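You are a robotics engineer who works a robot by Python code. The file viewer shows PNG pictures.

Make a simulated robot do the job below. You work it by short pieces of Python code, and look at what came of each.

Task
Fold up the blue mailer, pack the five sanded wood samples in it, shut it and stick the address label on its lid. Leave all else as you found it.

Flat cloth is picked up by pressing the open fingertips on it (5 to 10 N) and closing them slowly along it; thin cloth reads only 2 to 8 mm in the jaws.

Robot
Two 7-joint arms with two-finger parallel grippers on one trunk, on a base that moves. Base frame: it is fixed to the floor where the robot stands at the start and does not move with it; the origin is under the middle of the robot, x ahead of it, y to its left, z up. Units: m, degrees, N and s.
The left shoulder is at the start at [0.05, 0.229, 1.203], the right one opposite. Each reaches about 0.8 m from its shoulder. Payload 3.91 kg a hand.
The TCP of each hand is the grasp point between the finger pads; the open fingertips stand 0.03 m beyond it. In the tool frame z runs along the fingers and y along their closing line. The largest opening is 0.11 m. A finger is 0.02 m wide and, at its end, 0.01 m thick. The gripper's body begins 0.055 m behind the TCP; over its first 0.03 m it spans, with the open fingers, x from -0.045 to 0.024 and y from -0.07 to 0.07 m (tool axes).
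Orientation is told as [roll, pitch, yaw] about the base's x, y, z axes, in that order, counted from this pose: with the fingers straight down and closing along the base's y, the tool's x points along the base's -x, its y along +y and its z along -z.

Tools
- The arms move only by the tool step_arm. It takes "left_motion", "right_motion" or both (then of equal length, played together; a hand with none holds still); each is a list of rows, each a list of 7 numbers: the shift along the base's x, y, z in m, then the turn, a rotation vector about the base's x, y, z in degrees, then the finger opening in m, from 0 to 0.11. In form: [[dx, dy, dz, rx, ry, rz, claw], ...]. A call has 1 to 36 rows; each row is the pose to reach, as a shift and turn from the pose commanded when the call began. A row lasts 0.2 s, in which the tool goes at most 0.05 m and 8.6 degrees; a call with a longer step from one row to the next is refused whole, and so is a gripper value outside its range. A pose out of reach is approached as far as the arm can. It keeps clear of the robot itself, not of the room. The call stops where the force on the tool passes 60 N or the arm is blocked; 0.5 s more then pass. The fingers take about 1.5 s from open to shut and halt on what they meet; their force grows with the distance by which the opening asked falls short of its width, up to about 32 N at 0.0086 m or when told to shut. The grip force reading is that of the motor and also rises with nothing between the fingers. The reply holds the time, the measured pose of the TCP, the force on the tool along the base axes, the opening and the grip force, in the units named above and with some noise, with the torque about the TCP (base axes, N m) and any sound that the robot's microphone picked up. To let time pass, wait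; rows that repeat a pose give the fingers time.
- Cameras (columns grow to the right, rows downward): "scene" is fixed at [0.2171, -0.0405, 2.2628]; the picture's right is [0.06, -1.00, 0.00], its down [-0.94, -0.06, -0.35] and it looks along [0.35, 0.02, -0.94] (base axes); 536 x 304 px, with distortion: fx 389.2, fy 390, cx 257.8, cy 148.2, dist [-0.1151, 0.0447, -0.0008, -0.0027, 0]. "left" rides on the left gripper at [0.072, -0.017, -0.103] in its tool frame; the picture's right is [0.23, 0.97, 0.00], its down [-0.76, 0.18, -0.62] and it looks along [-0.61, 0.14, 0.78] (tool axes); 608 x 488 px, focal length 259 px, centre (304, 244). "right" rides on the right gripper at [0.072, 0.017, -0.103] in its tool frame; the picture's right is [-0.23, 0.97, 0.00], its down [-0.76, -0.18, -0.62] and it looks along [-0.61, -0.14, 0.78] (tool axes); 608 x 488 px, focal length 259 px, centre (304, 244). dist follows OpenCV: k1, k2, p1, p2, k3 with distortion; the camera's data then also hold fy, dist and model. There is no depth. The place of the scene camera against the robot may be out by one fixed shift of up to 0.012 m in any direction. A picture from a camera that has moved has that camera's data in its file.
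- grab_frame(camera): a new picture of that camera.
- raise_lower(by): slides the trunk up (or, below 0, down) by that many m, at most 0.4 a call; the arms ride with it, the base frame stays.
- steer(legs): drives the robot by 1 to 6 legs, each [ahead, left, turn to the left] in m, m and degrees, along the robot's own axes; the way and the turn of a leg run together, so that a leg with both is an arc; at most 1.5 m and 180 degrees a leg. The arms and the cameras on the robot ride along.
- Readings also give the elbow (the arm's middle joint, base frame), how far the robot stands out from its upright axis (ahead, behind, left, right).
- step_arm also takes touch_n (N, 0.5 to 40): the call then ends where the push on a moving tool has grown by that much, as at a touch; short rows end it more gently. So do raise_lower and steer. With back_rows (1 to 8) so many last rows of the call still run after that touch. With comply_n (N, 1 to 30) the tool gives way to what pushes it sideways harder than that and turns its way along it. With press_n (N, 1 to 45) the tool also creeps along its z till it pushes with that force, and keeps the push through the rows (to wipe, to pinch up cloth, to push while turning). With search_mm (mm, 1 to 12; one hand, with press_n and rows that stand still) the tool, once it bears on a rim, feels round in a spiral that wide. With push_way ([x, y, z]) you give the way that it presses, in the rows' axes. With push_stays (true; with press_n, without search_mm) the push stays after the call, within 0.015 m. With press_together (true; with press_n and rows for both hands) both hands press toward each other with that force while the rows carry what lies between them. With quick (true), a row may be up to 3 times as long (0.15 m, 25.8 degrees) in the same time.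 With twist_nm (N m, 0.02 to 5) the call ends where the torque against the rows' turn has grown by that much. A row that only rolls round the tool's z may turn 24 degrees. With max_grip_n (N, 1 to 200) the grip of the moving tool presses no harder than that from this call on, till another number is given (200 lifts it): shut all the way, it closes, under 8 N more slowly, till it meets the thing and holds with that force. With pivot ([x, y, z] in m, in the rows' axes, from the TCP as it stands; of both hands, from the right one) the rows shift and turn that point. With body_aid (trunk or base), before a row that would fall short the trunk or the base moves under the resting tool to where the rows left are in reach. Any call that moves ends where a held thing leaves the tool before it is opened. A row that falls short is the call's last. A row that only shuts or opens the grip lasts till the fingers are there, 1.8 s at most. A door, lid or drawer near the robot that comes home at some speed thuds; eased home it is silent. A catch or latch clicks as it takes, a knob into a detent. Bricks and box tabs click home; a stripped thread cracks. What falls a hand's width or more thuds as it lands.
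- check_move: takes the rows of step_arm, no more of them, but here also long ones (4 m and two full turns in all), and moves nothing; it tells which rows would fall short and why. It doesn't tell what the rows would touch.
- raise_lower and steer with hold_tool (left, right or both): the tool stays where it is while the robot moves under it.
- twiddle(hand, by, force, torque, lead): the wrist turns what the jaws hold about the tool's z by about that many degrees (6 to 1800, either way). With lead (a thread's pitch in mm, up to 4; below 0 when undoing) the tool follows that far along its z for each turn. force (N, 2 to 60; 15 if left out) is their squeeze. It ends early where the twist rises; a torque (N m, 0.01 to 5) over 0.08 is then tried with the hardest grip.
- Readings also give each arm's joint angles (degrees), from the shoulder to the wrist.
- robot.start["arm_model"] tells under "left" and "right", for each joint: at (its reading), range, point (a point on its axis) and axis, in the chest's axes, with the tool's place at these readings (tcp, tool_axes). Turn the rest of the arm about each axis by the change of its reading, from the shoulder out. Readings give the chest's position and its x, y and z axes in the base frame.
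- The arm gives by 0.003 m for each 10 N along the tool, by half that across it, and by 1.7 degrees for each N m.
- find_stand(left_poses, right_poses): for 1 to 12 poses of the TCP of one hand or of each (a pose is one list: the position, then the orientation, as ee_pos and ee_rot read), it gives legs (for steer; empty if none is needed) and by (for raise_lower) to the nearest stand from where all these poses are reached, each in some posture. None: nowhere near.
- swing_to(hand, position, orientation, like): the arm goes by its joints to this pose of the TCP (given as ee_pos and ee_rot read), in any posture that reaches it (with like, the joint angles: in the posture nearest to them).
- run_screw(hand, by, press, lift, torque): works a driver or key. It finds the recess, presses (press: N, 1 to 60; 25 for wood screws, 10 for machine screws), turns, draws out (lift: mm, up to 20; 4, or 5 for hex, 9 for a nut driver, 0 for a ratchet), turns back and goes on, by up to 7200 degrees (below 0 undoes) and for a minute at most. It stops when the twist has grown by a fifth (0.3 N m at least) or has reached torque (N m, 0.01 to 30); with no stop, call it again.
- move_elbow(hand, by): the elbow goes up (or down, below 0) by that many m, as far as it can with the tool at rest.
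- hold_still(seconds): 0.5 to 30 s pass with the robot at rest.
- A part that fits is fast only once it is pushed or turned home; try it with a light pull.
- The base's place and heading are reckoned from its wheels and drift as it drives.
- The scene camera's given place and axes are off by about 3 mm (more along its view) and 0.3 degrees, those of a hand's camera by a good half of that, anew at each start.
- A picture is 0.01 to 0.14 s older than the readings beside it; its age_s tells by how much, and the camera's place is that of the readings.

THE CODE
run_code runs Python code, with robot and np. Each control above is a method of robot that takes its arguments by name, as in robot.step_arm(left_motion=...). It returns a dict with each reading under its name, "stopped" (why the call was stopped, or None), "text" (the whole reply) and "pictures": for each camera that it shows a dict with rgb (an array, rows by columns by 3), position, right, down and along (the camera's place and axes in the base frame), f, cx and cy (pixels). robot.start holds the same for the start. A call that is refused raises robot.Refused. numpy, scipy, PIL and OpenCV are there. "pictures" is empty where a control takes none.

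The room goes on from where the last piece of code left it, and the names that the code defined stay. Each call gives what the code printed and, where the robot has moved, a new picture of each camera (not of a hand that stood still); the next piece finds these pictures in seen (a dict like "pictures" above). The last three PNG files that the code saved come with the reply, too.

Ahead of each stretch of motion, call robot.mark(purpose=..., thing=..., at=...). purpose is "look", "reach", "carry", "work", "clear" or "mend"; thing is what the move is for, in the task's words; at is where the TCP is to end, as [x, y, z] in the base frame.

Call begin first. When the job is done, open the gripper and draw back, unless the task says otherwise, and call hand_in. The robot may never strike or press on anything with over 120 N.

Request:
begin()

```text
The code runs in /workdir/runs/start0.
clock: 0.0
left_ee_pos: [0.3756, 0.3821, 1.0292]
left_ee_rot: [0.1, 0.1, -0.1]
left_force: [0.4, 0.3, 0.0]
left_moment: [-0.05, 0.0, 0.04]
left_opening: 0.1097
left_grasp_force: 0.0
left_joint angles: [71.6, 80.7, -66.9, 115.2, -90.5, 95.7, -146.2]
left_elbow: [0.1176, 0.5316, 1.1888]
right_ee_pos: [0.358, -0.3729, 1.0451]
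right_ee_rot: [0.1, 0.0, 0.0]
right_force: [-0.3, 0.7, -0.2]
right_moment: [-0.05, -0.01, -0.01]
right_opening: 0.1097
right_grasp_force: 0.0
right_joint angles: [-14.5, 132.9, -3.6, 119.6, 121.8, -54.5, 23.5]
right_elbow: [0.1213, -0.4575, 1.4034]
trunk travel left (down, up): [-0.423, 0.08]
robot x, y, heading: [0.0005, 0.0001, 0.1]
stands out: [0.423, 0.295, 0.596, 0.528]
chest position: [0.0007, 0.0002, 1.2032]
chest axes: [[1.0, 0.0, 0.0], [0.0, 1.0, 0.0], [0.0, 0.0, 1.0]]
at 0 s; pictures: scene, right, left
```

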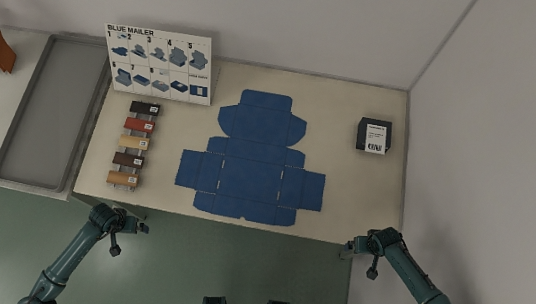

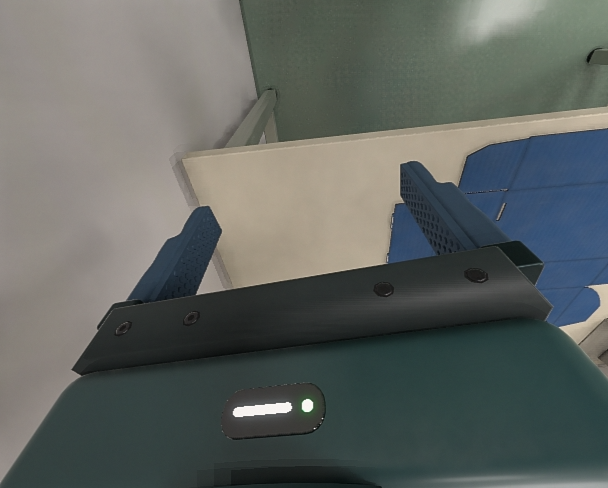

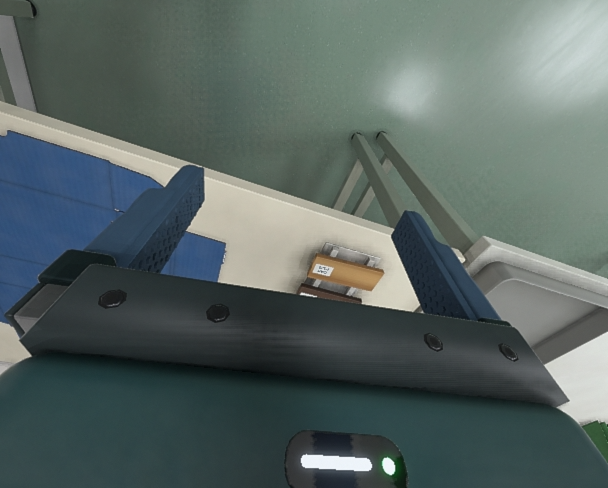

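```python
import cv2, os, time
from PIL import Image
print(robot.start.keys())
P=robot.start['pictures']
for k,v in P.items():
    print(k,{a:(b if a!='rgb' else b.shape) for a,b in v.items()})
print(robot.start['arm_model'])
print(robot.start['text'])
def save(name,img,box=None,s=1):
    if box is not None:
        x0,y0,x1,y1=box; img=img[y0:y1,x0:x1]
    if s!=1: img=cv2.resize(img,None,fx=s,fy=s,interpolation=cv2.INTER_CUBIC)
    Image.fromarray(np.clip(img,0,255).astype(np.uint8)).save(name)
fr=[robot.grab_frame(camera='scene') for i in range(8)]
print(fr[0].keys())
```

```text
dict_keys(['stopped', 'text', 'clock', 'left_ee_pos', 'left_ee_rot', 'left_force', 'left_moment', 'left_opening', 'left_grasp_force', 'left_joint angles', 'left_elbow', 'right_ee_pos', 'right_ee_rot', 'right_force', 'right_moment', 'right_opening', 'right_grasp_force', 'right_joint angles', 'right_elbow', 'trunk travel left (down, up)', 'robot x, y, heading', 'stands out', 'chest position', 'chest axes', 'pictures', 'arm_model'])
scene {'position': array([ 0.2171, -0.0405,  2.2628]), 'right': array([ 0.0612, -0.9981,  0.    ]), 'down': array([-0.9358, -0.0574, -0.3477]), 'along': array([ 0.347 ,  0.0213, -0.9376]), 'f': 389.2, 'cx': 257.8, 'cy': 148.2, 'fy': 390.0, 'dist': array([-0.1151,  0.0447, -0.0008, -0.0027,  0.    ]), 'model': 'radial', 'age_s': 0.088, 'rgb': (304, 536, 3)}
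right {'position': array([ 0.2858, -0.3559,  1.1492]), 'right': array([ 2.279e-01,  9.737e-01, -7.000e-04]), 'down': array([ 0.7613, -0.1777,  0.6236]), 'along': array([ 0.6071, -0.1427, -0.7818]), 'f': 259.0, 'cx': 304.0, 'cy': 244.0, 'age_s': 0.052, 'rgb': (488, 608, 3)}
left {'position': array([0.3033, 0.3657, 1.1319]), 'right': array([-0.2272,  0.9738, -0.0011]), 'down': array([0.7614, 0.1784, 0.6233]), 'along': array([ 0.6072,  0.1408, -0.782 ]), 'f': 259.0, 'cx': 304.0, 'cy': 244.0, 'age_s': 0.048, 'rgb': (488, 608, 3)}
{'left': {'at': [71.64, 80.75, -66.89, 115.18, -90.51, 95.73, -146.15], 'range': [[-66.0, 170.0], [-23.0, 147.0], [-147.0, 147.0], [2.0, 144.0], [-164.0, 164.0], [-115.0, 115.0], [-172.0, 172.0]], 'point': [[0.05, 0.1646, 0.0], [0.05, 0.229, 0.0], [0.0642, 0.3208, -0.0047], [0.117, 0.532, -0.014], [0.2075, 0.4955, -0.0046], [0.3761, 0.3825, 0.0158], [0.3761, 0.3825, -0.0392]], 'axis': [[0.0, -1.0, 0.0], [0.315, 0.0, 0.9491], [-0.1526, -0.987, 0.0506], [0.0779, -0.0631, -0.995], [-0.8266, 0.5538, -0.0999], [0.5566, 0.8308, -0.0002], [0.0001, 0.0002, 1.0]], 'slides': [False, False, False, False, False, False, False], 'tcp': [0.3761, 0.3824, -0.1742], 'tool_axes': [[-1.0, -0.0004, 0.0001], [-0.0004, 1.0, -0.0002], [-0.0001, -0.0002, -1.0]]}, 'right': {'at': [-14.49, 132.94, -3.55, 119.58, 121.78, -54.48, 23.51], 'range': [[-66.0, 170.0], [-23.0, 147.0], [-147.0, 147.0], [2.0, 144.0], [-164.0, 164.0], [-115.0, 115.0], [-172.0, 172.0]], 'point': [[0.05, -0.1646, 0.0], [0.05, -0.229, 0.0], [0.0659, -0.2971, 0.0613], [0.1219, -0.4568, 0.1986], [0.206, -0.4388, 0.1514], [0.3583, -0.3725, 0.0329], [0.3583, -0.3725, -0.0221]], 'axis': [[0.0, -1.0, 0.0], [-0.9682, 0.0, 0.2502], [0.1704, -0.732, 0.6596], [0.2428, 0.6799, 0.6919], [0.7464, 0.3246, -0.5809], [0.3989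, -0.917, 0.0001], [0.0002, 0.0, -1.0]], 'slides': [False, False, False, False, False, False, False], 'tcp': [0.3583, -0.3725, -0.1571], 'tool_axes': [[-1.0, 0.0001, -0.0002], [0.0001, 1.0, 0.0], [0.0002, 0.0, -1.0]]}}
clock: 0.0
left_ee_pos: [0.3756, 0.3821, 1.0292]
left_ee_rot: [0.1, 0.1, -0.1]
left_force: [0.4, 0.3, 0.0]
left_moment: [-0.05, 0.0, 0.04]
left_opening: 0.1097
left_grasp_force: 0.0
left_joint angles: [71.6, 80.7, -66.9, 115.2, -90.5, 95.7, -146.2]
left_elbow: [0.1176, 0.5316, 1.1888]
right_ee_pos: [0.358, -0.3729, 1.0451]
right_ee_rot: [0.1, 0.0, 0.0]
right_force: [-0.3, 0.7, -0.2]
right_moment: [-0.05, -0.01, -0.01]
right_opening: 0.1097
right_grasp_force: 0.0
right_joint angles: [-14.5, 132.9, -3.6, 119.6, 121.8, -54.5, 23.5]
right_elbow: [0.1213, -0.4575, 1.4034]
trunk travel left (down, up): [-0.423, 0.08]
robot x, y, heading: [0.0005, 0.0001, 0.1]
stands out: [0.423, 0.295, 0.596, 0.528]
chest position: [0.0007, 0.0002, 1.2032]
chest axes: [[1.0, 0.0, 0.0], [0.0, 1.0, 0.0], [0.0, 0.0, 1.0]]
dict_keys(['stopped', 'text', 'taken', 'pictures'])
at 0 s; pictures: none, as the robot has not moved
```

```python
def grab(cam,n=8):
    fr=[robot.grab_frame(camera=cam)['pictures'][cam] for i in range(n)]
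    d=dict(fr[-1]); d['rgb']=np.mean([f['rgb'].astype(float) for f in fr],0)
    return d
S0=grab('scene',16)
save('a.png',S0['rgb'],(95,15,225,115),9)
save('b.png',S0['rgb'],(160,75,340,240),7)
save('c.png',S0['rgb'],None,3)
```

```text
at 0 s; pictures: a.png, b.png, c.png
```

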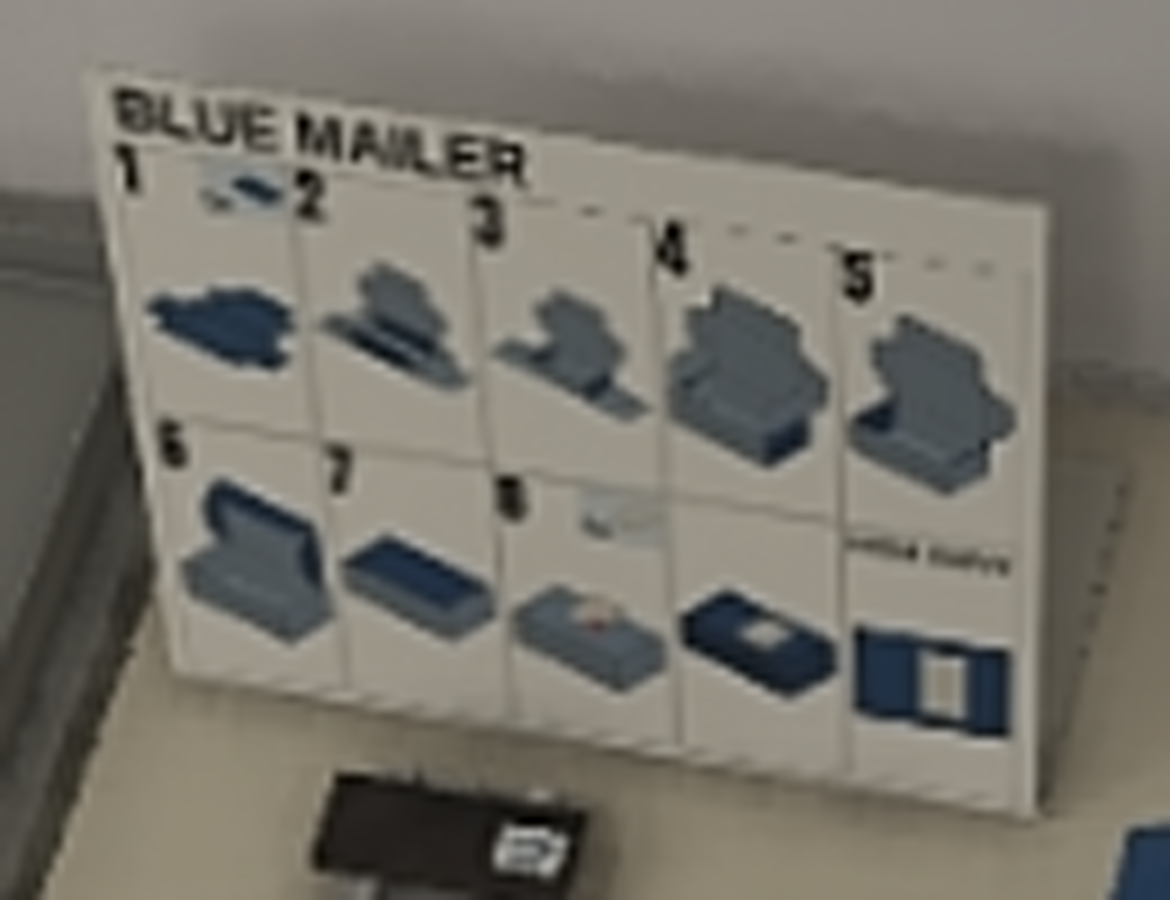

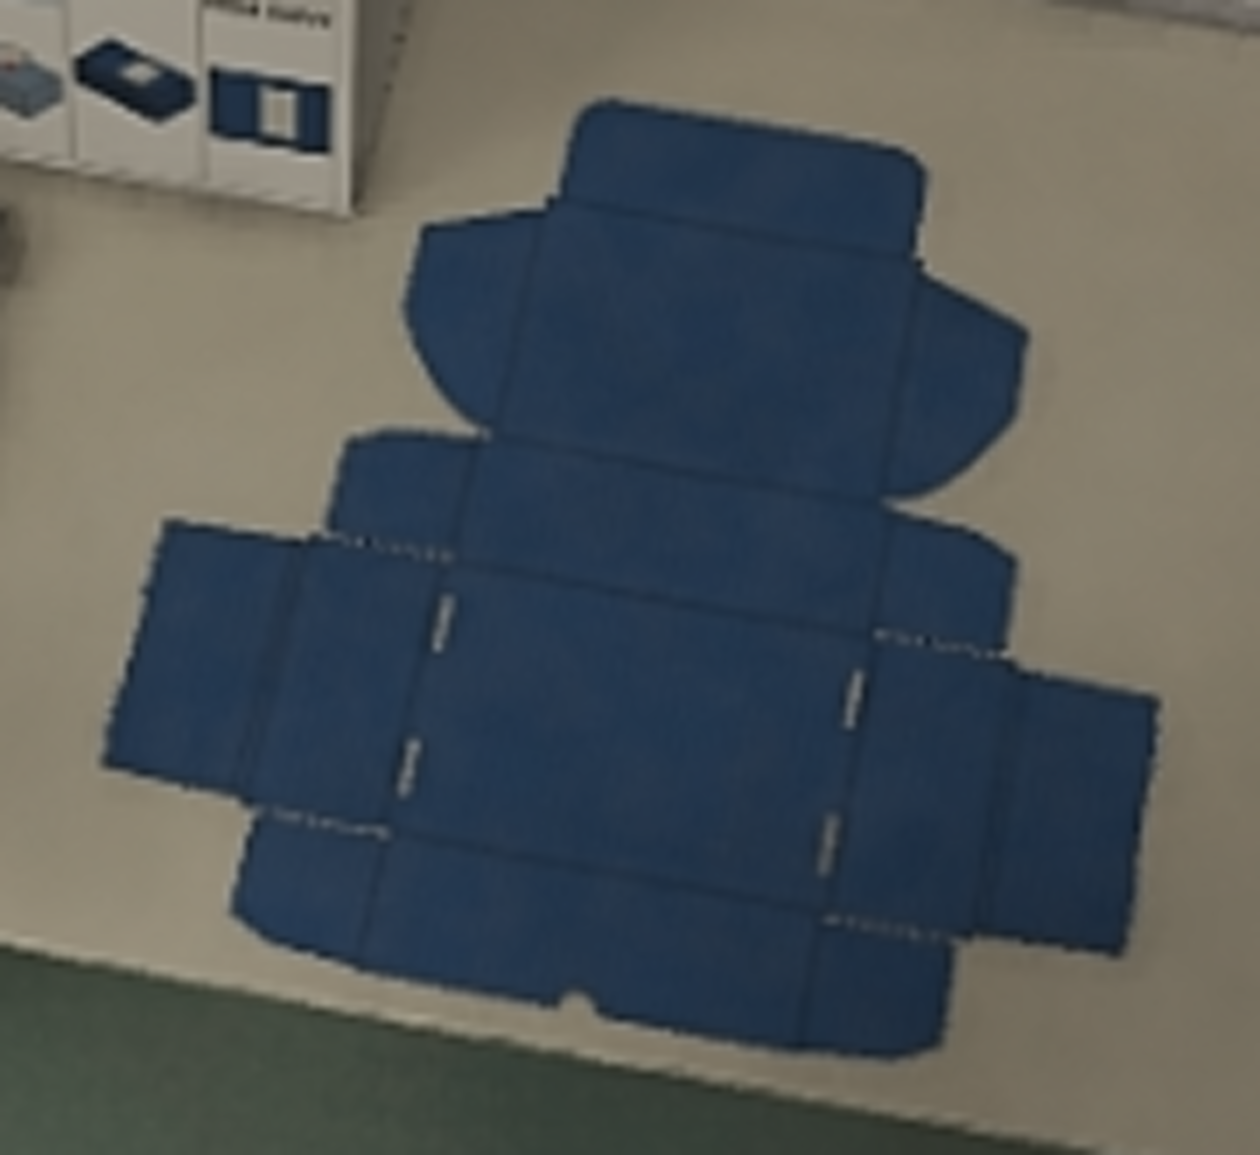

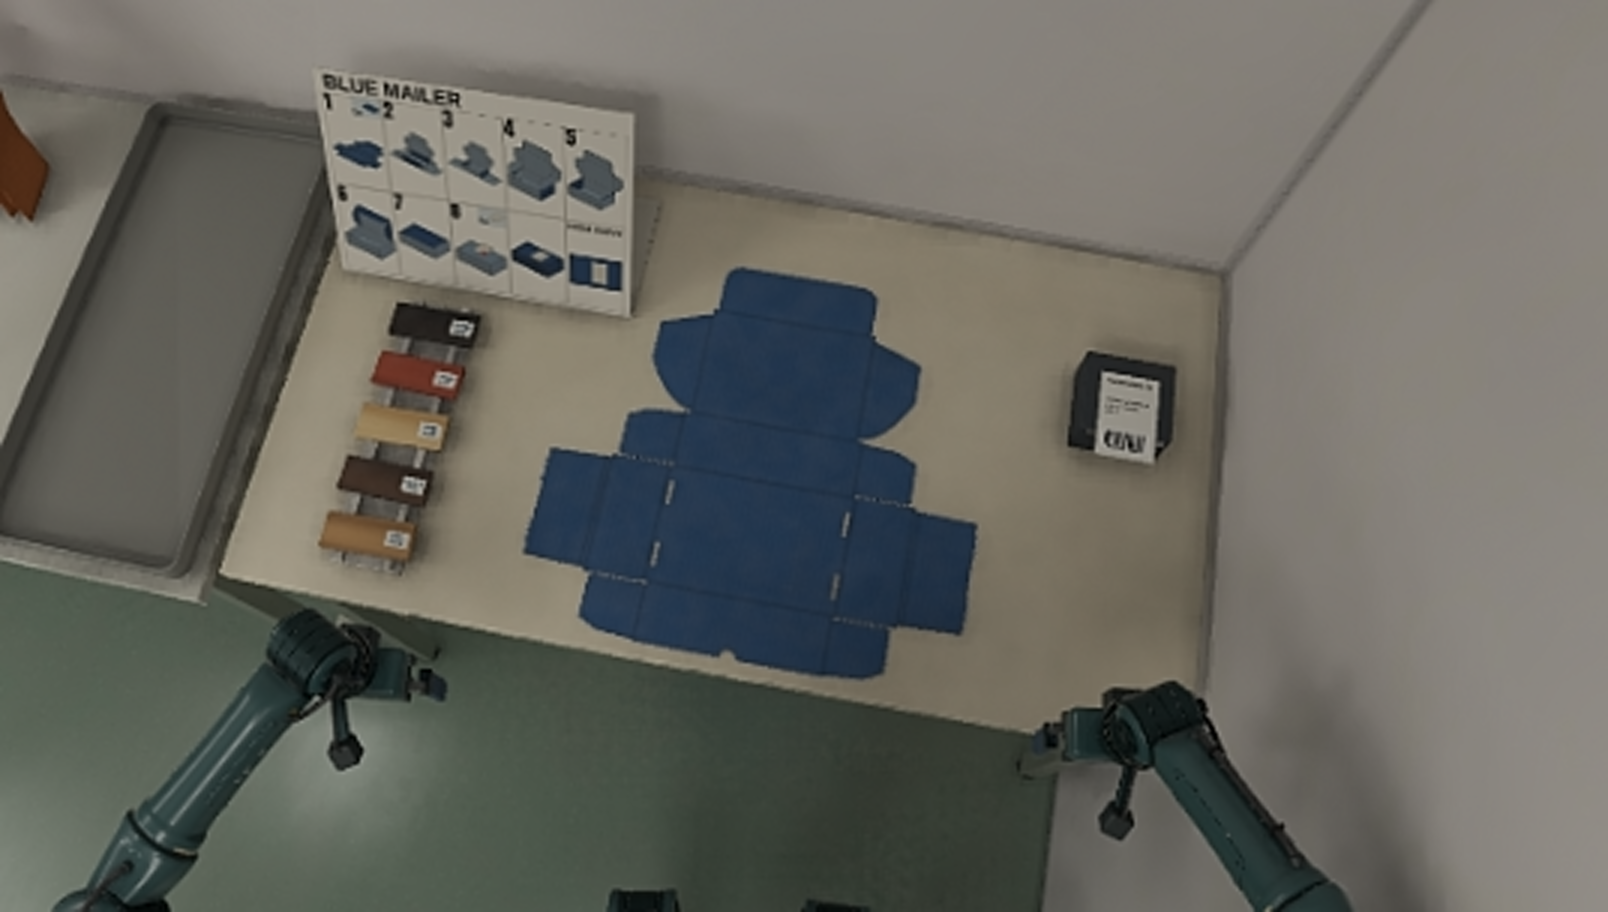

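```python
from scipy.spatial.transform import Rotation as Rot
def ray(c,u,v):
    fy=c.get('fy',c['f'])
    if 'dist' in c:
        K=np.array([[c['f'],0,c['cx']],[0,fy,c['cy']],[0,0,1]])
        x,y=cv2.undistortPoints(np.array([[[u,v]]],float),K,np.array(c['dist']))[0,0]
    else: x,y=(u-c['cx'])/c['f'],(v-c['cy'])/fy
    d=x*np.array(c['right'])+y*np.array(c['down'])+np.array(c['along'])
    return np.array(c['position']),d/np.linalg.norm(d)
def onz(c,u,v,z):
    o,d=ray(c,u,v); return o+d*(z-o[2])/d[2]
def proj(c,p):
    p=np.atleast_2d(np.array(p,float))-np.array(c['position'])
    Z=p@c['along']; x=p@c['right']/Z; y=p@c['down']/Z
    if 'dist' in c:
        k1,k2,p1,p2,k3=c['dist']; r2=x*x+y*y; k=1+k1*r2+k2*r2**2+k3*r2**3
        x,y=x*k+2*p1*x*y+p2*(r2+2*x*x), y*k+p1*(r2+2*y*y)+2*p2*x*y
    return np.stack([x*c['f']+c['cx'],y*c.get('fy',c['f'])+c['cy']],1)
def tri(obs):
    A=np.zeros((3,3));b=np.zeros(3);R=[]
    for c,u,v in obs:
        o,d=ray(c,u,v);M=np.eye(3)-np.outer(d,d);A+=M;b+=M@o;R.append((o,M))
    p=np.linalg.solve(A,b); return p,[round(float(np.linalg.norm(M@(p-o))),4) for o,M in R]
np.set_printoptions(precision=4,suppress=True)
L0=grab('left',8);R0=grab('right',8)
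save('a.png',R0['rgb'],(370,100,608,340),5)
save('b.png',L0['rgb'],(0,100,400,340),4)
save('c.png',S0['rgb'],(340,100,410,170),12)
```

```text
at 0 s; pictures: a.png, b.png, c.png
```

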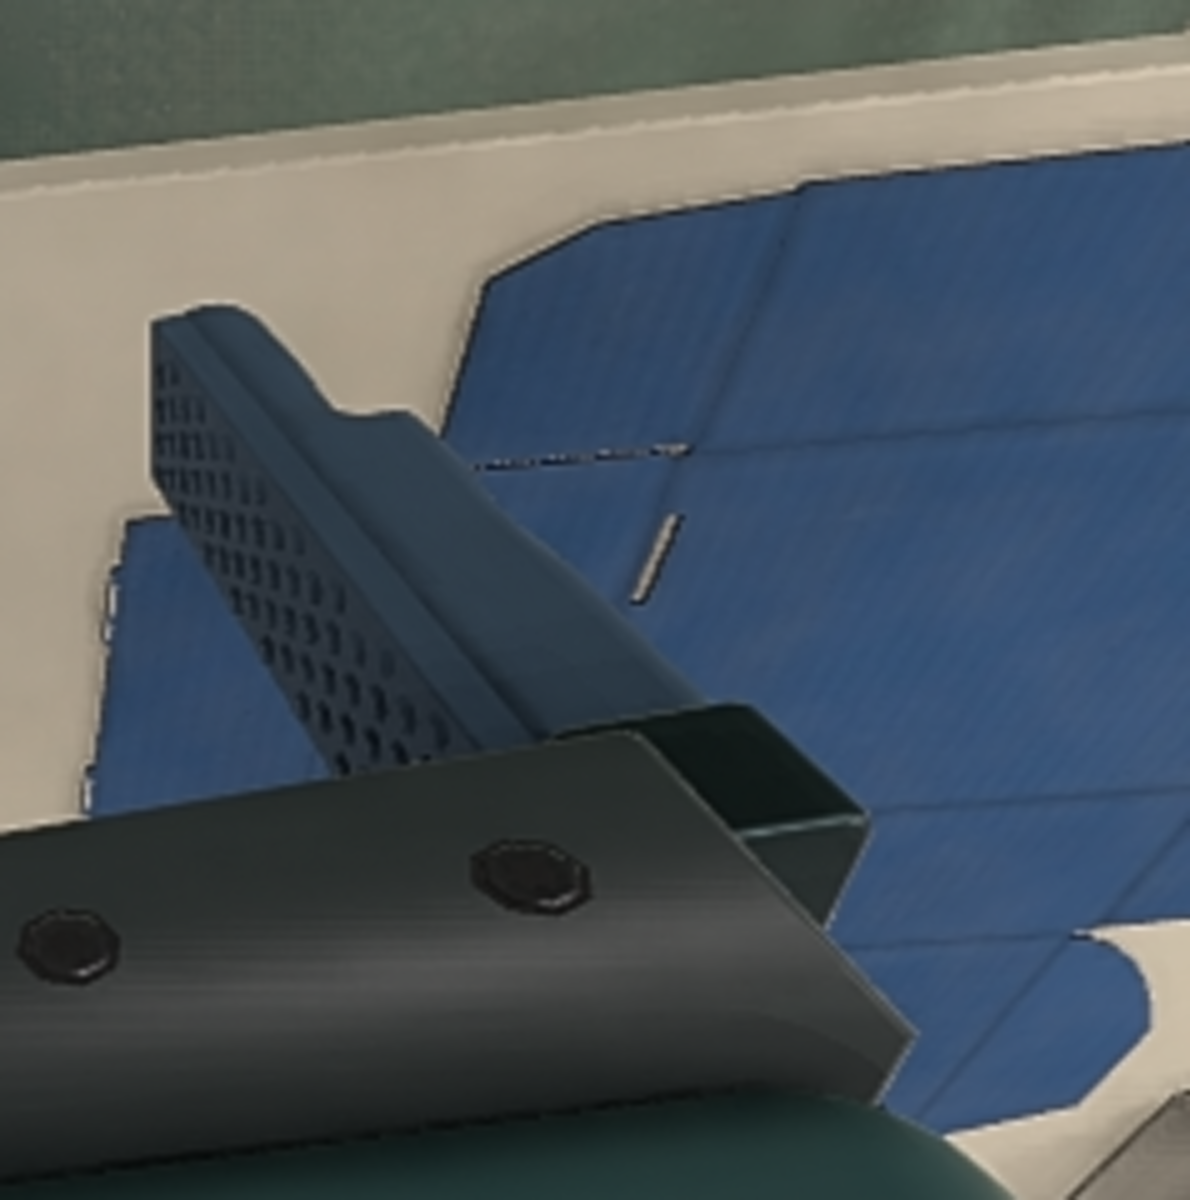

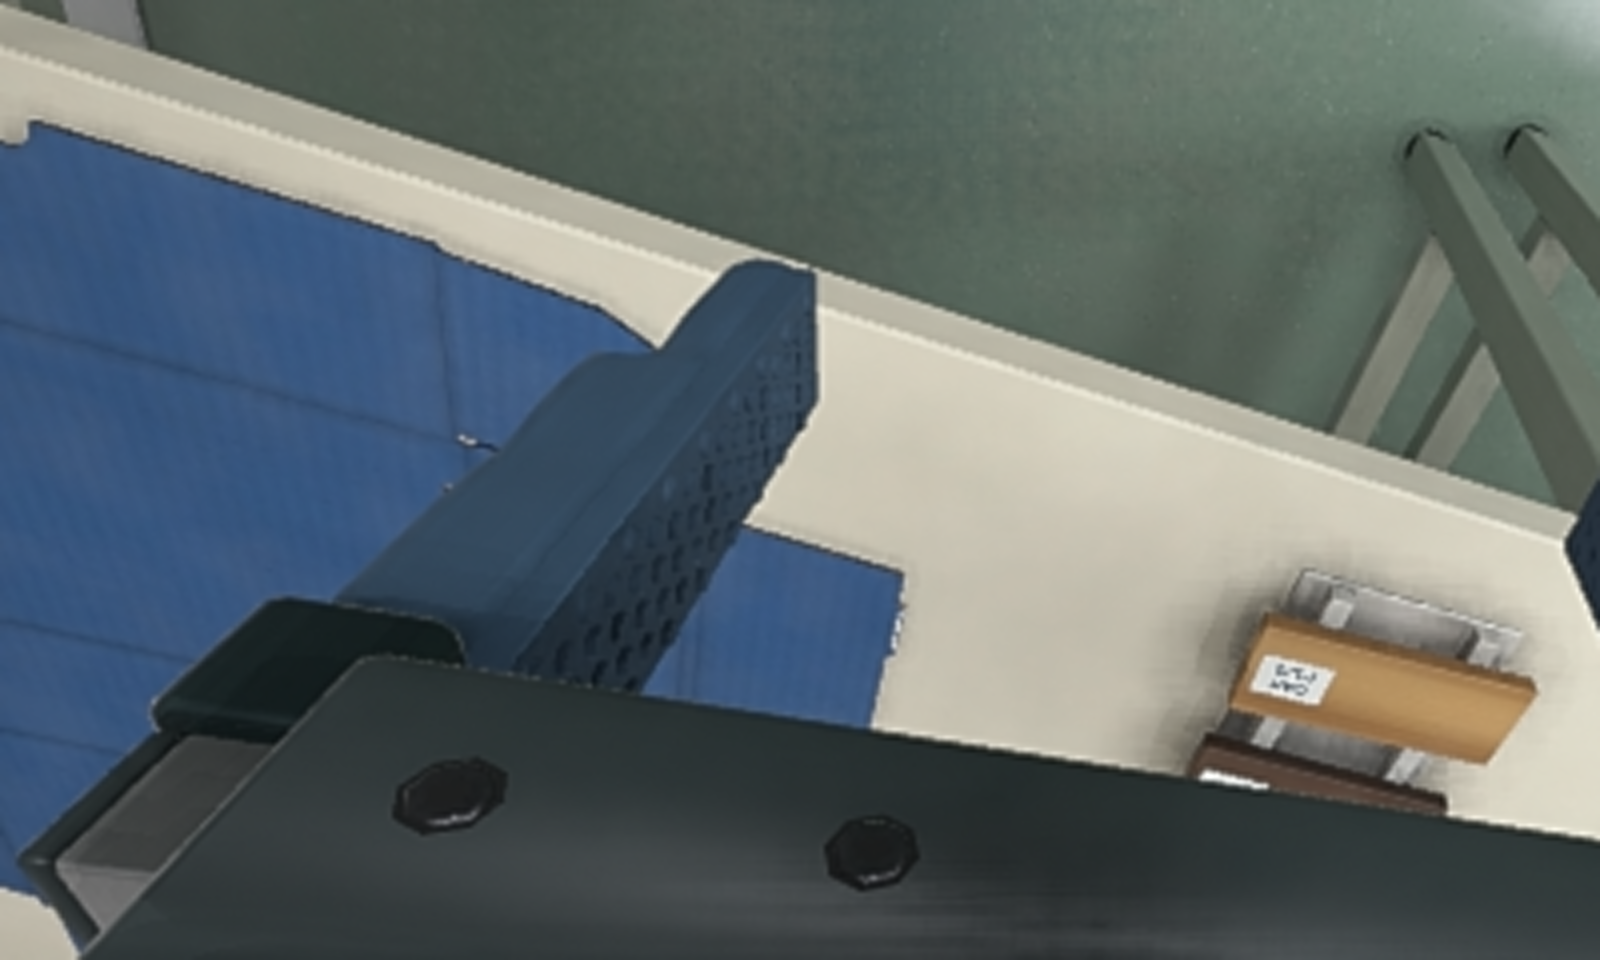

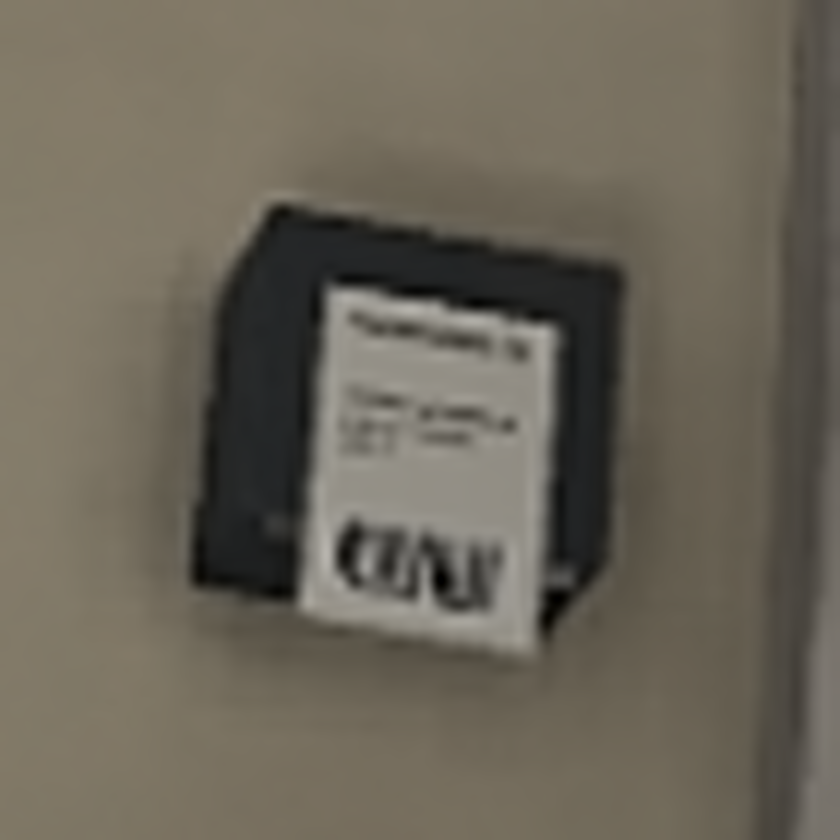

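```python
def px(X,Y,x0,y0,s): return (x0+(X+.5)/s-.5,y0+(Y+.5)/s-.5)
s_=lambda X,Y:(S0,)+px(X,Y,160,75,7)
r_=lambda X,Y:(R0,)+px(X,Y,370,100,5)
l_=lambda X,Y:(L0,)+px(X,Y,0,100,4)
for n,o in dict(FR=[s_(825,918),r_(690,450)],slotn=[s_(824,878),r_(677,515)],slotf=[s_(833,815),r_(638,602)],RI=[s_(1122,955),r_(127,520)],
  earR=[s_(940,1045),r_(487,282)],FL=[s_(390,832),l_(460,437)],LI=[s_(103,765),l_(903,572)],notch=[s_(560,1005),l_(33,122)],wingL=[s_(422,228),r_(1080,1103)]).items():
    print(n,*tri(o))
```

```text
FR [ 0.532  -0.0966  0.7904] [0.0001, 0.0001]
slotn [ 0.5545 -0.0953  0.7909] [0.0003, 0.0003]
slotf [ 0.5903 -0.0982  0.7879] [0.0007, 0.0007]
RI [ 0.5223 -0.2614  0.7834] [0.0, 0.0]
earR [ 0.4663 -0.1622  0.7858] [0.0007, 0.0007]
FL [0.5593 0.1423 0.8054] [0.0032, 0.0032]
LI [0.5871 0.3037 0.8045] [0.0042, 0.0042]
notch [0.4699 0.0428 0.8075] [0.0028, 0.0028]
wingL [0.9362 0.1641 0.7884] [0.0006, 0.0006]
at 0 s; pictures: none, as the robot has not moved
```

```python
def rect(c,z,org,yaw,ur,vr,res=0.0005):
    # plane coords: a along yaw dir (ahead), b to the left. image: up = a, left = b
    ca,sa=np.cos(np.radians(yaw)),np.sin(np.radians(yaw))
    A=np.arange(ur[1],ur[0],-res);B=np.arange(vr[1],vr[0],-res)
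    aa,bb=np.meshgrid(A,B,indexing='ij')
    p=np.stack([org[0]+ca*aa-sa*bb,org[1]+sa*aa+ca*bb,np.full_like(aa,z)],-1).reshape(-1,3)
    uv=proj(c,p).reshape(aa.shape+(2,)).astype(np.float32)
    beh=((p-c['position'])@c['along']<0.01).reshape(aa.shape); uv[beh]=-10
    return cv2.remap(c['rgb'].astype(np.float32),uv[...,0],uv[...,1],cv2.INTER_CUBIC)
pts=dict(FL=(390,832),FR=(825,918),BL=(455,560),BR=(876,634),LBL=(490,437),LBR=(885,500),LFL=(550,203),LFR=(920,262))
W={k:onz(*s_(*v),0.795) for k,v in pts.items()}
for k,v in W.items(): print(k,v)
d=W['FL']-W['FR'];d2=W['BL']-W['BR'];print(np.degrees(np.arctan2(-d[0],d[1])),np.degrees(np.arctan2(-d2[0],d2[1])))
C0=(W['FL']+W['FR']+W['BL']+W['BR'])/4;print(C0)
def grid(img,ur,vr,res,step=0.05):
    img=np.clip(img,0,255).astype(np.uint8).copy()
    for a in np.arange(np.ceil(ur[0]/step),ur[1]/step)*step:
        y=int(round((ur[1]-a)/res));cv2.line(img,(0,y),(15,y),(255,0,0),1);cv2.putText(img,'%d'%round(a*1000),(16,y+4),0,0.4,(255,255,0),1)
        for b in np.arange(np.ceil(vr[0]/step),vr[1]/step)*step:
            x=int(round((vr[1]-b)/res));cv2.circle(img,(x,y),1,(255,0,0),-1)
    for b in np.arange(np.ceil(vr[0]/step),vr[1]/step)*step:
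        x=int(round((vr[1]-b)/res));cv2.line(img,(x,0),(x,15),(255,0,0),1);cv2.putText(img,'%d'%round(b*1000),(x-10,28),0,0.4,(255,255,0),1)
    return img
ur=(-0.22,0.48);vr=(-0.35,0.35)
save('a.png',grid(rect(S0,0.795,C0,-7.0,ur,vr)*1.6,ur,vr,0.0005))
ur=(-0.3,0.65);vr=(-0.7,0.7)
save('b.png',grid(rect(S0,0.795,C0,-7.0,ur,vr,0.001)*1.3,ur,vr,0.001,0.1))
```

```text
FL [0.5645 0.1454 0.795 ]
FR [ 0.5312 -0.0965  0.795 ]
BL [0.7251 0.1238 0.795 ]
BR [ 0.6955 -0.118   0.795 ]
LBL [0.8017 0.1104 0.795 ]
LBR [ 0.7767 -0.1202  0.795 ]
LFL [0.9547 0.0875 0.795 ]
LFR [ 0.9293 -0.1357  0.795 ]
-7.849317223256655 -6.977544701732909
[0.6291 0.0137 0.795 ]
at 0 s; pictures: a.png, b.png
```

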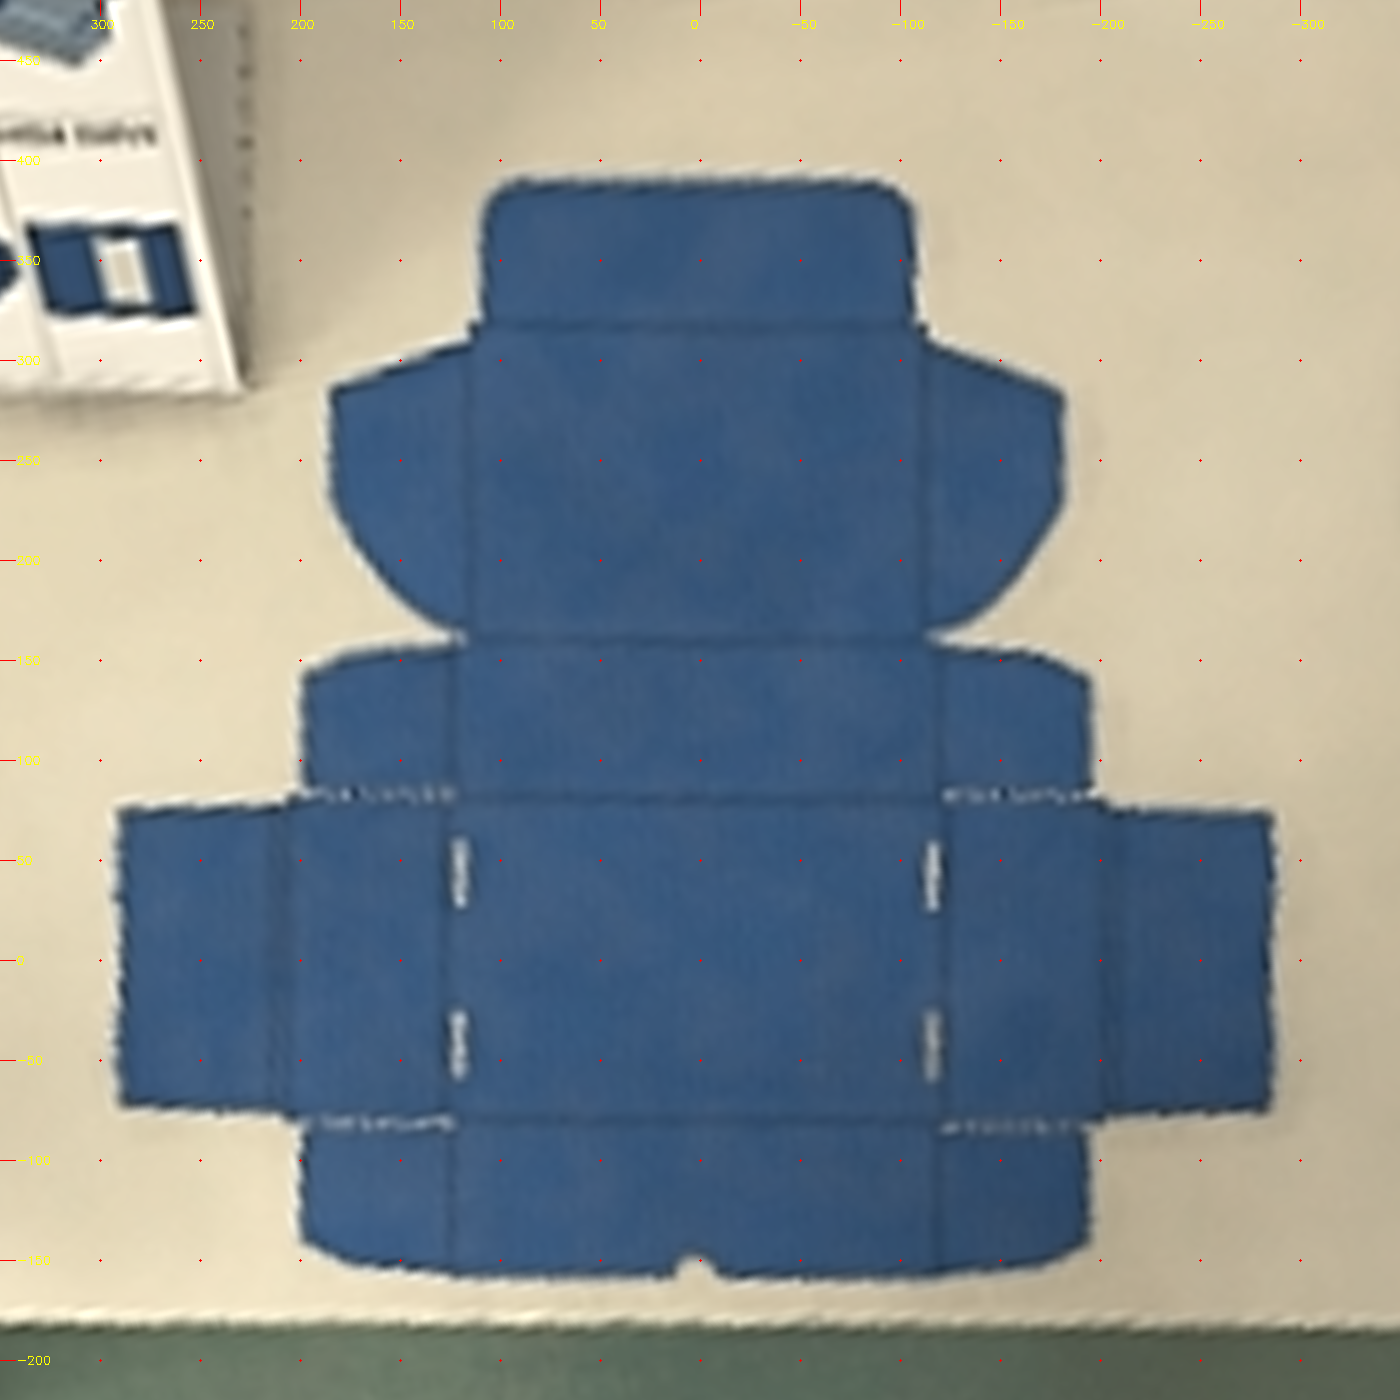

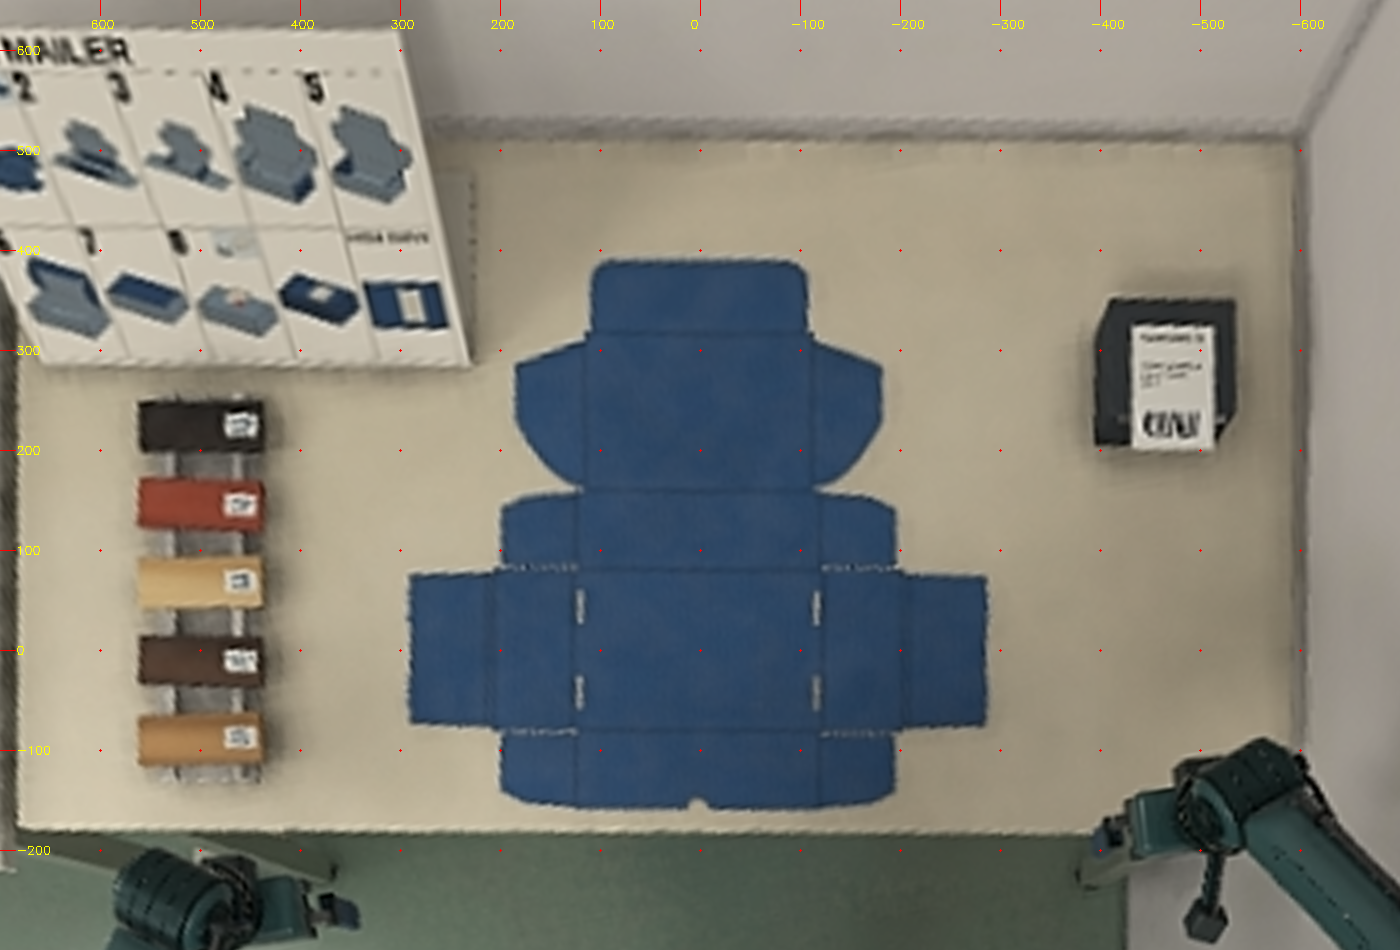

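```python
print(onz(L0,20,10,0),onz(R0,597,57,0),onz(L0,357,135,0),onz(R0,268,92,0))
for z in (0.3,1.0,1.3,1.5): print(z,onz(S0,213,297,z),onz(S0,278,301,z))
save('a.png',L0['rgb']*1.3,(0,0,200,160),5)
save('b.png',R0['rgb']*1.3,(408,0,608,160),5)
save('c.png',S0['rgb']*2.5,(150,230,360,304),6)
```

```text
[ 0.4452 -0.5508  0.    ] [0.5797 0.6575 0.    ] [0.5637 0.6529 0.    ] [ 0.4146 -0.5299  0.    ]
0.3 [0.1736 0.1709 0.3   ] [ 0.1745 -0.1405  0.3   ]
1.0 [0.1891 0.0955 1.    ] [ 0.1897 -0.1048  1.    ]
1.3 [0.1958 0.0632 1.3   ] [ 0.1962 -0.0896  1.3   ]
1.5 [0.2002 0.0416 1.5   ] [ 0.2005 -0.0794  1.5   ]
at 0 s; pictures: a.png, b.png, c.png
```

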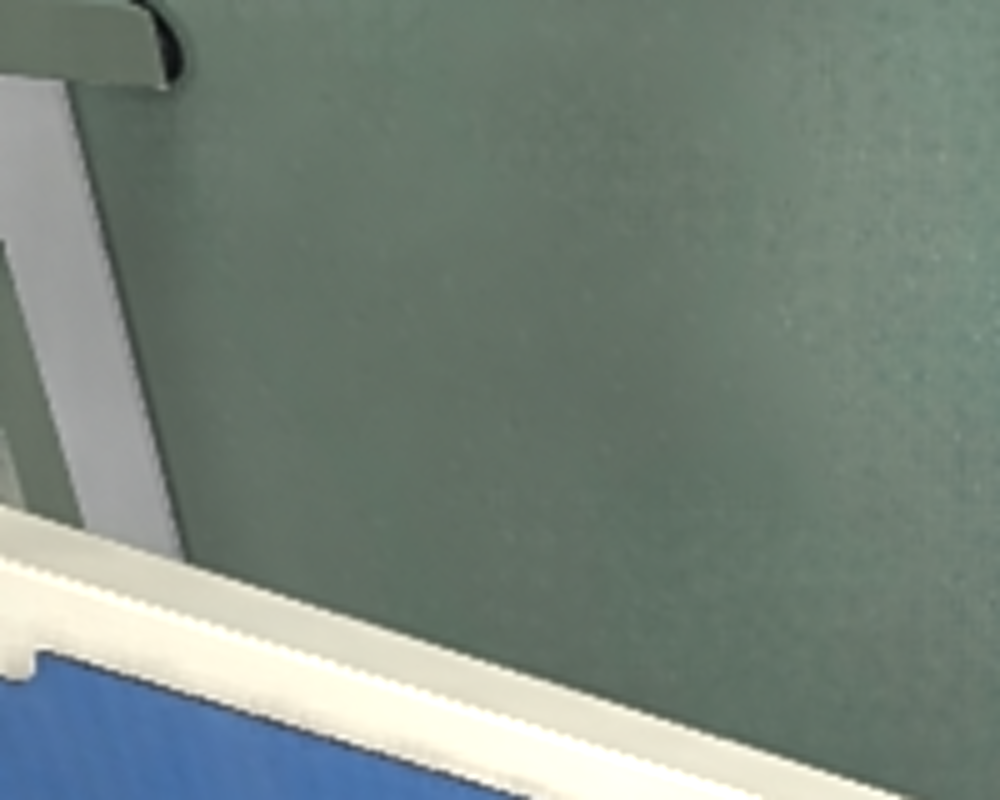

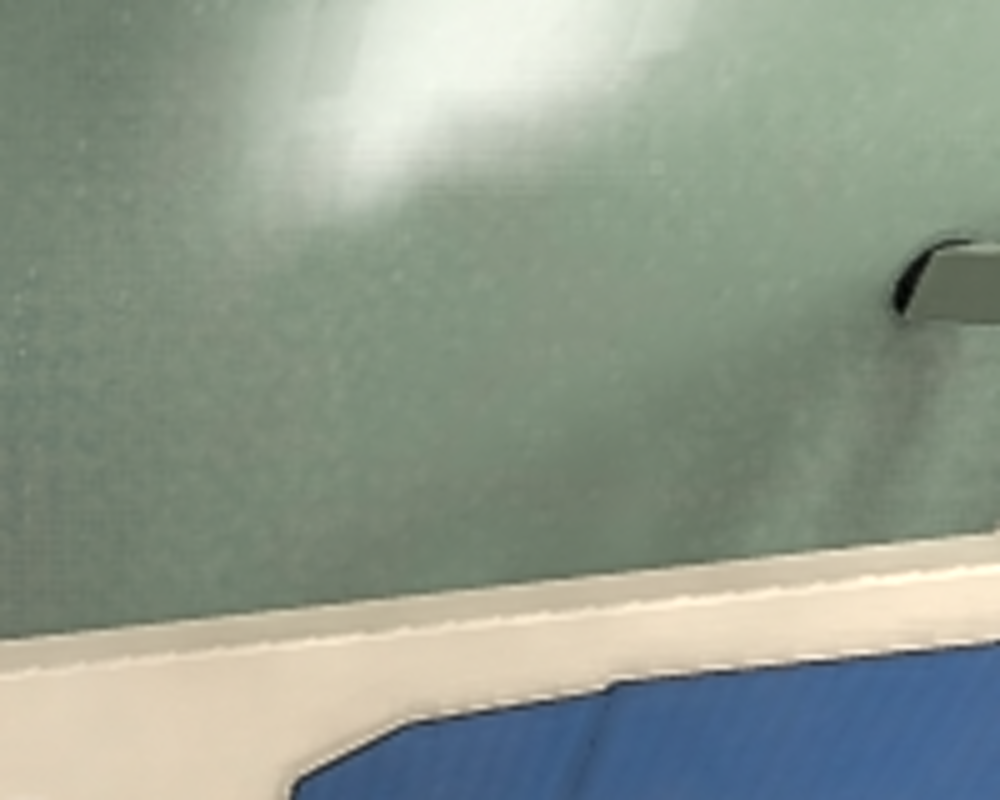

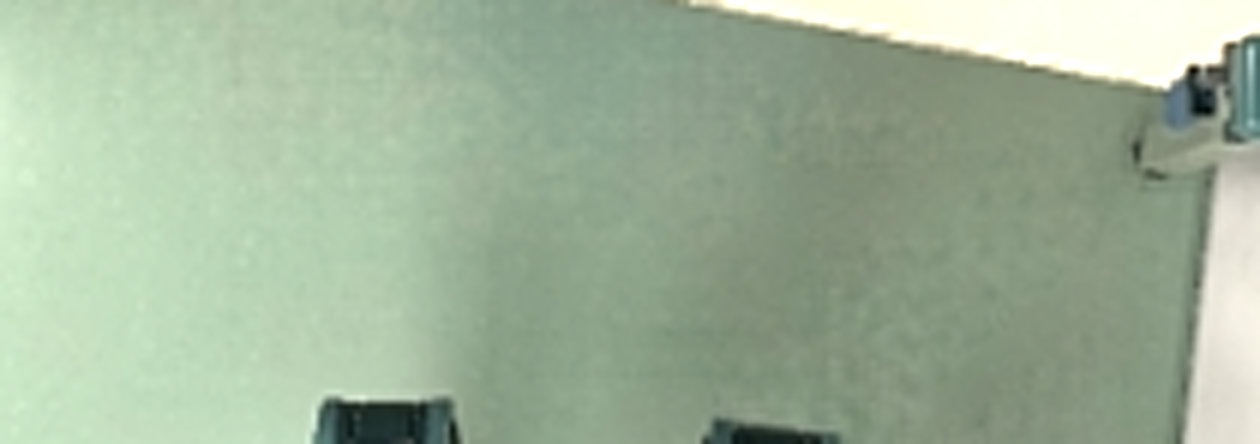

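```python
print(onz(S0,351,270,0),onz(S0,347,302,0))
def show(r):
    print(r['text'])
robot.mark(purpose='reach',thing='blue mailer',at=[0.62,0.42,1.03])
r=robot.steer(legs=[[0.198,0.102,-7.2]])
show(r)
```

```text
[ 0.3549 -0.561   0.    ] [ 0.1809 -0.5382  0.    ]
clock: 2.0
left_ee_pos: [0.6264, 0.4218, 1.0289]
left_ee_rot: [-0.1, 0.0, -7.4]
left_force: [0.5, -0.4, -0.5]
left_moment: [0.01, 0.03, 0.01]
left_opening: 0.1097
left_grasp_force: 0.0
left_joint angles: [71.6, 80.7, -66.9, 115.2, -90.5, 95.7, -146.2]
left_elbow: [0.3888, 0.6029, 1.1905]
right_ee_pos: [0.5135, -0.3235, 1.0453]
right_ee_rot: [-0.1, 0.0, -7.3]
right_force: [0.4, 0.7, 0.7]
right_moment: [-0.03, -0.02, 0.03]
right_opening: 0.1097
right_grasp_force: 0.0
right_joint angles: [-14.5, 133.0, -3.6, 119.6, 121.8, -54.5, 23.5]
right_elbow: [0.269, -0.3785, 1.402]
trunk travel left (down, up): [-0.423, 0.08]
robot x, y, heading: [0.2052, 0.092, -7.3]
stands out: [0.424, 0.295, 0.596, 0.528]
chest position: [0.2067, 0.0912, 1.2028]
chest axes: [[0.9919, -0.1269, -0.0003], [0.1269, 0.9919, -0.0001], [0.0004, 0.0001, 1.0]]
at 2 s; pictures: scene, right, left
```

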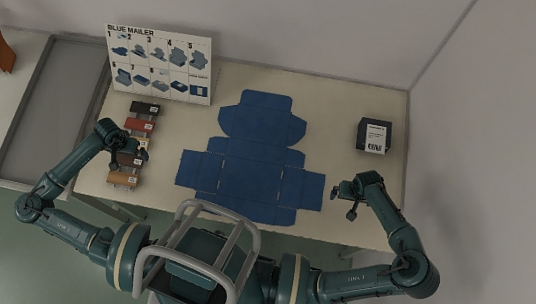

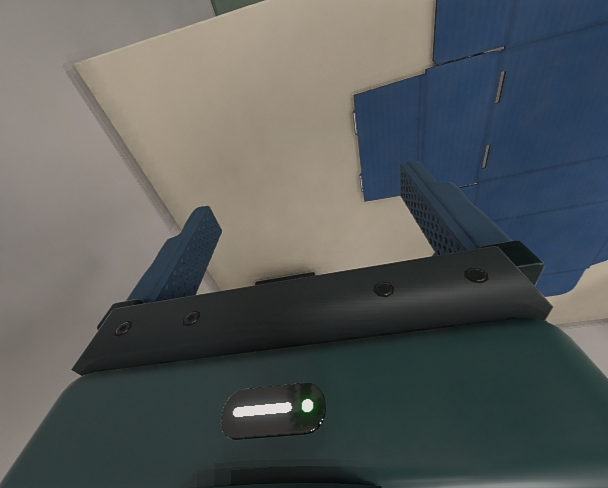

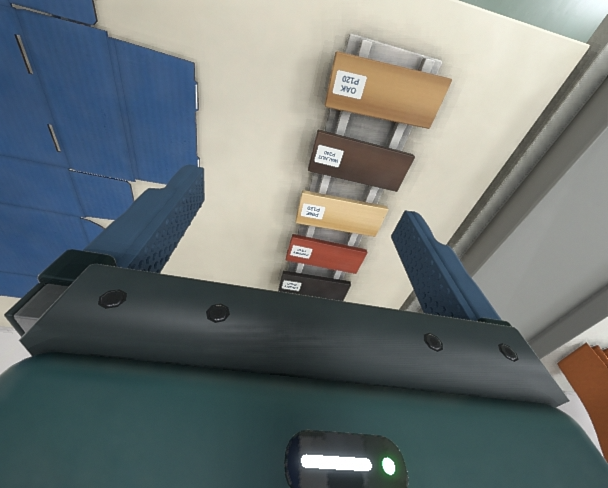

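```python
L1=grab('left',8);R1=grab('right',8);S1=grab('scene',8)
save('a.png',R1['rgb']*1.5,(340,0,608,310),4)
save('b.png',L1['rgb']*1.2,(0,0,240,310),4)
save('c.png',L1['rgb'],(260,20,470,310),4)
```

```text
at 2 s; pictures: a.png, b.png, c.png
```

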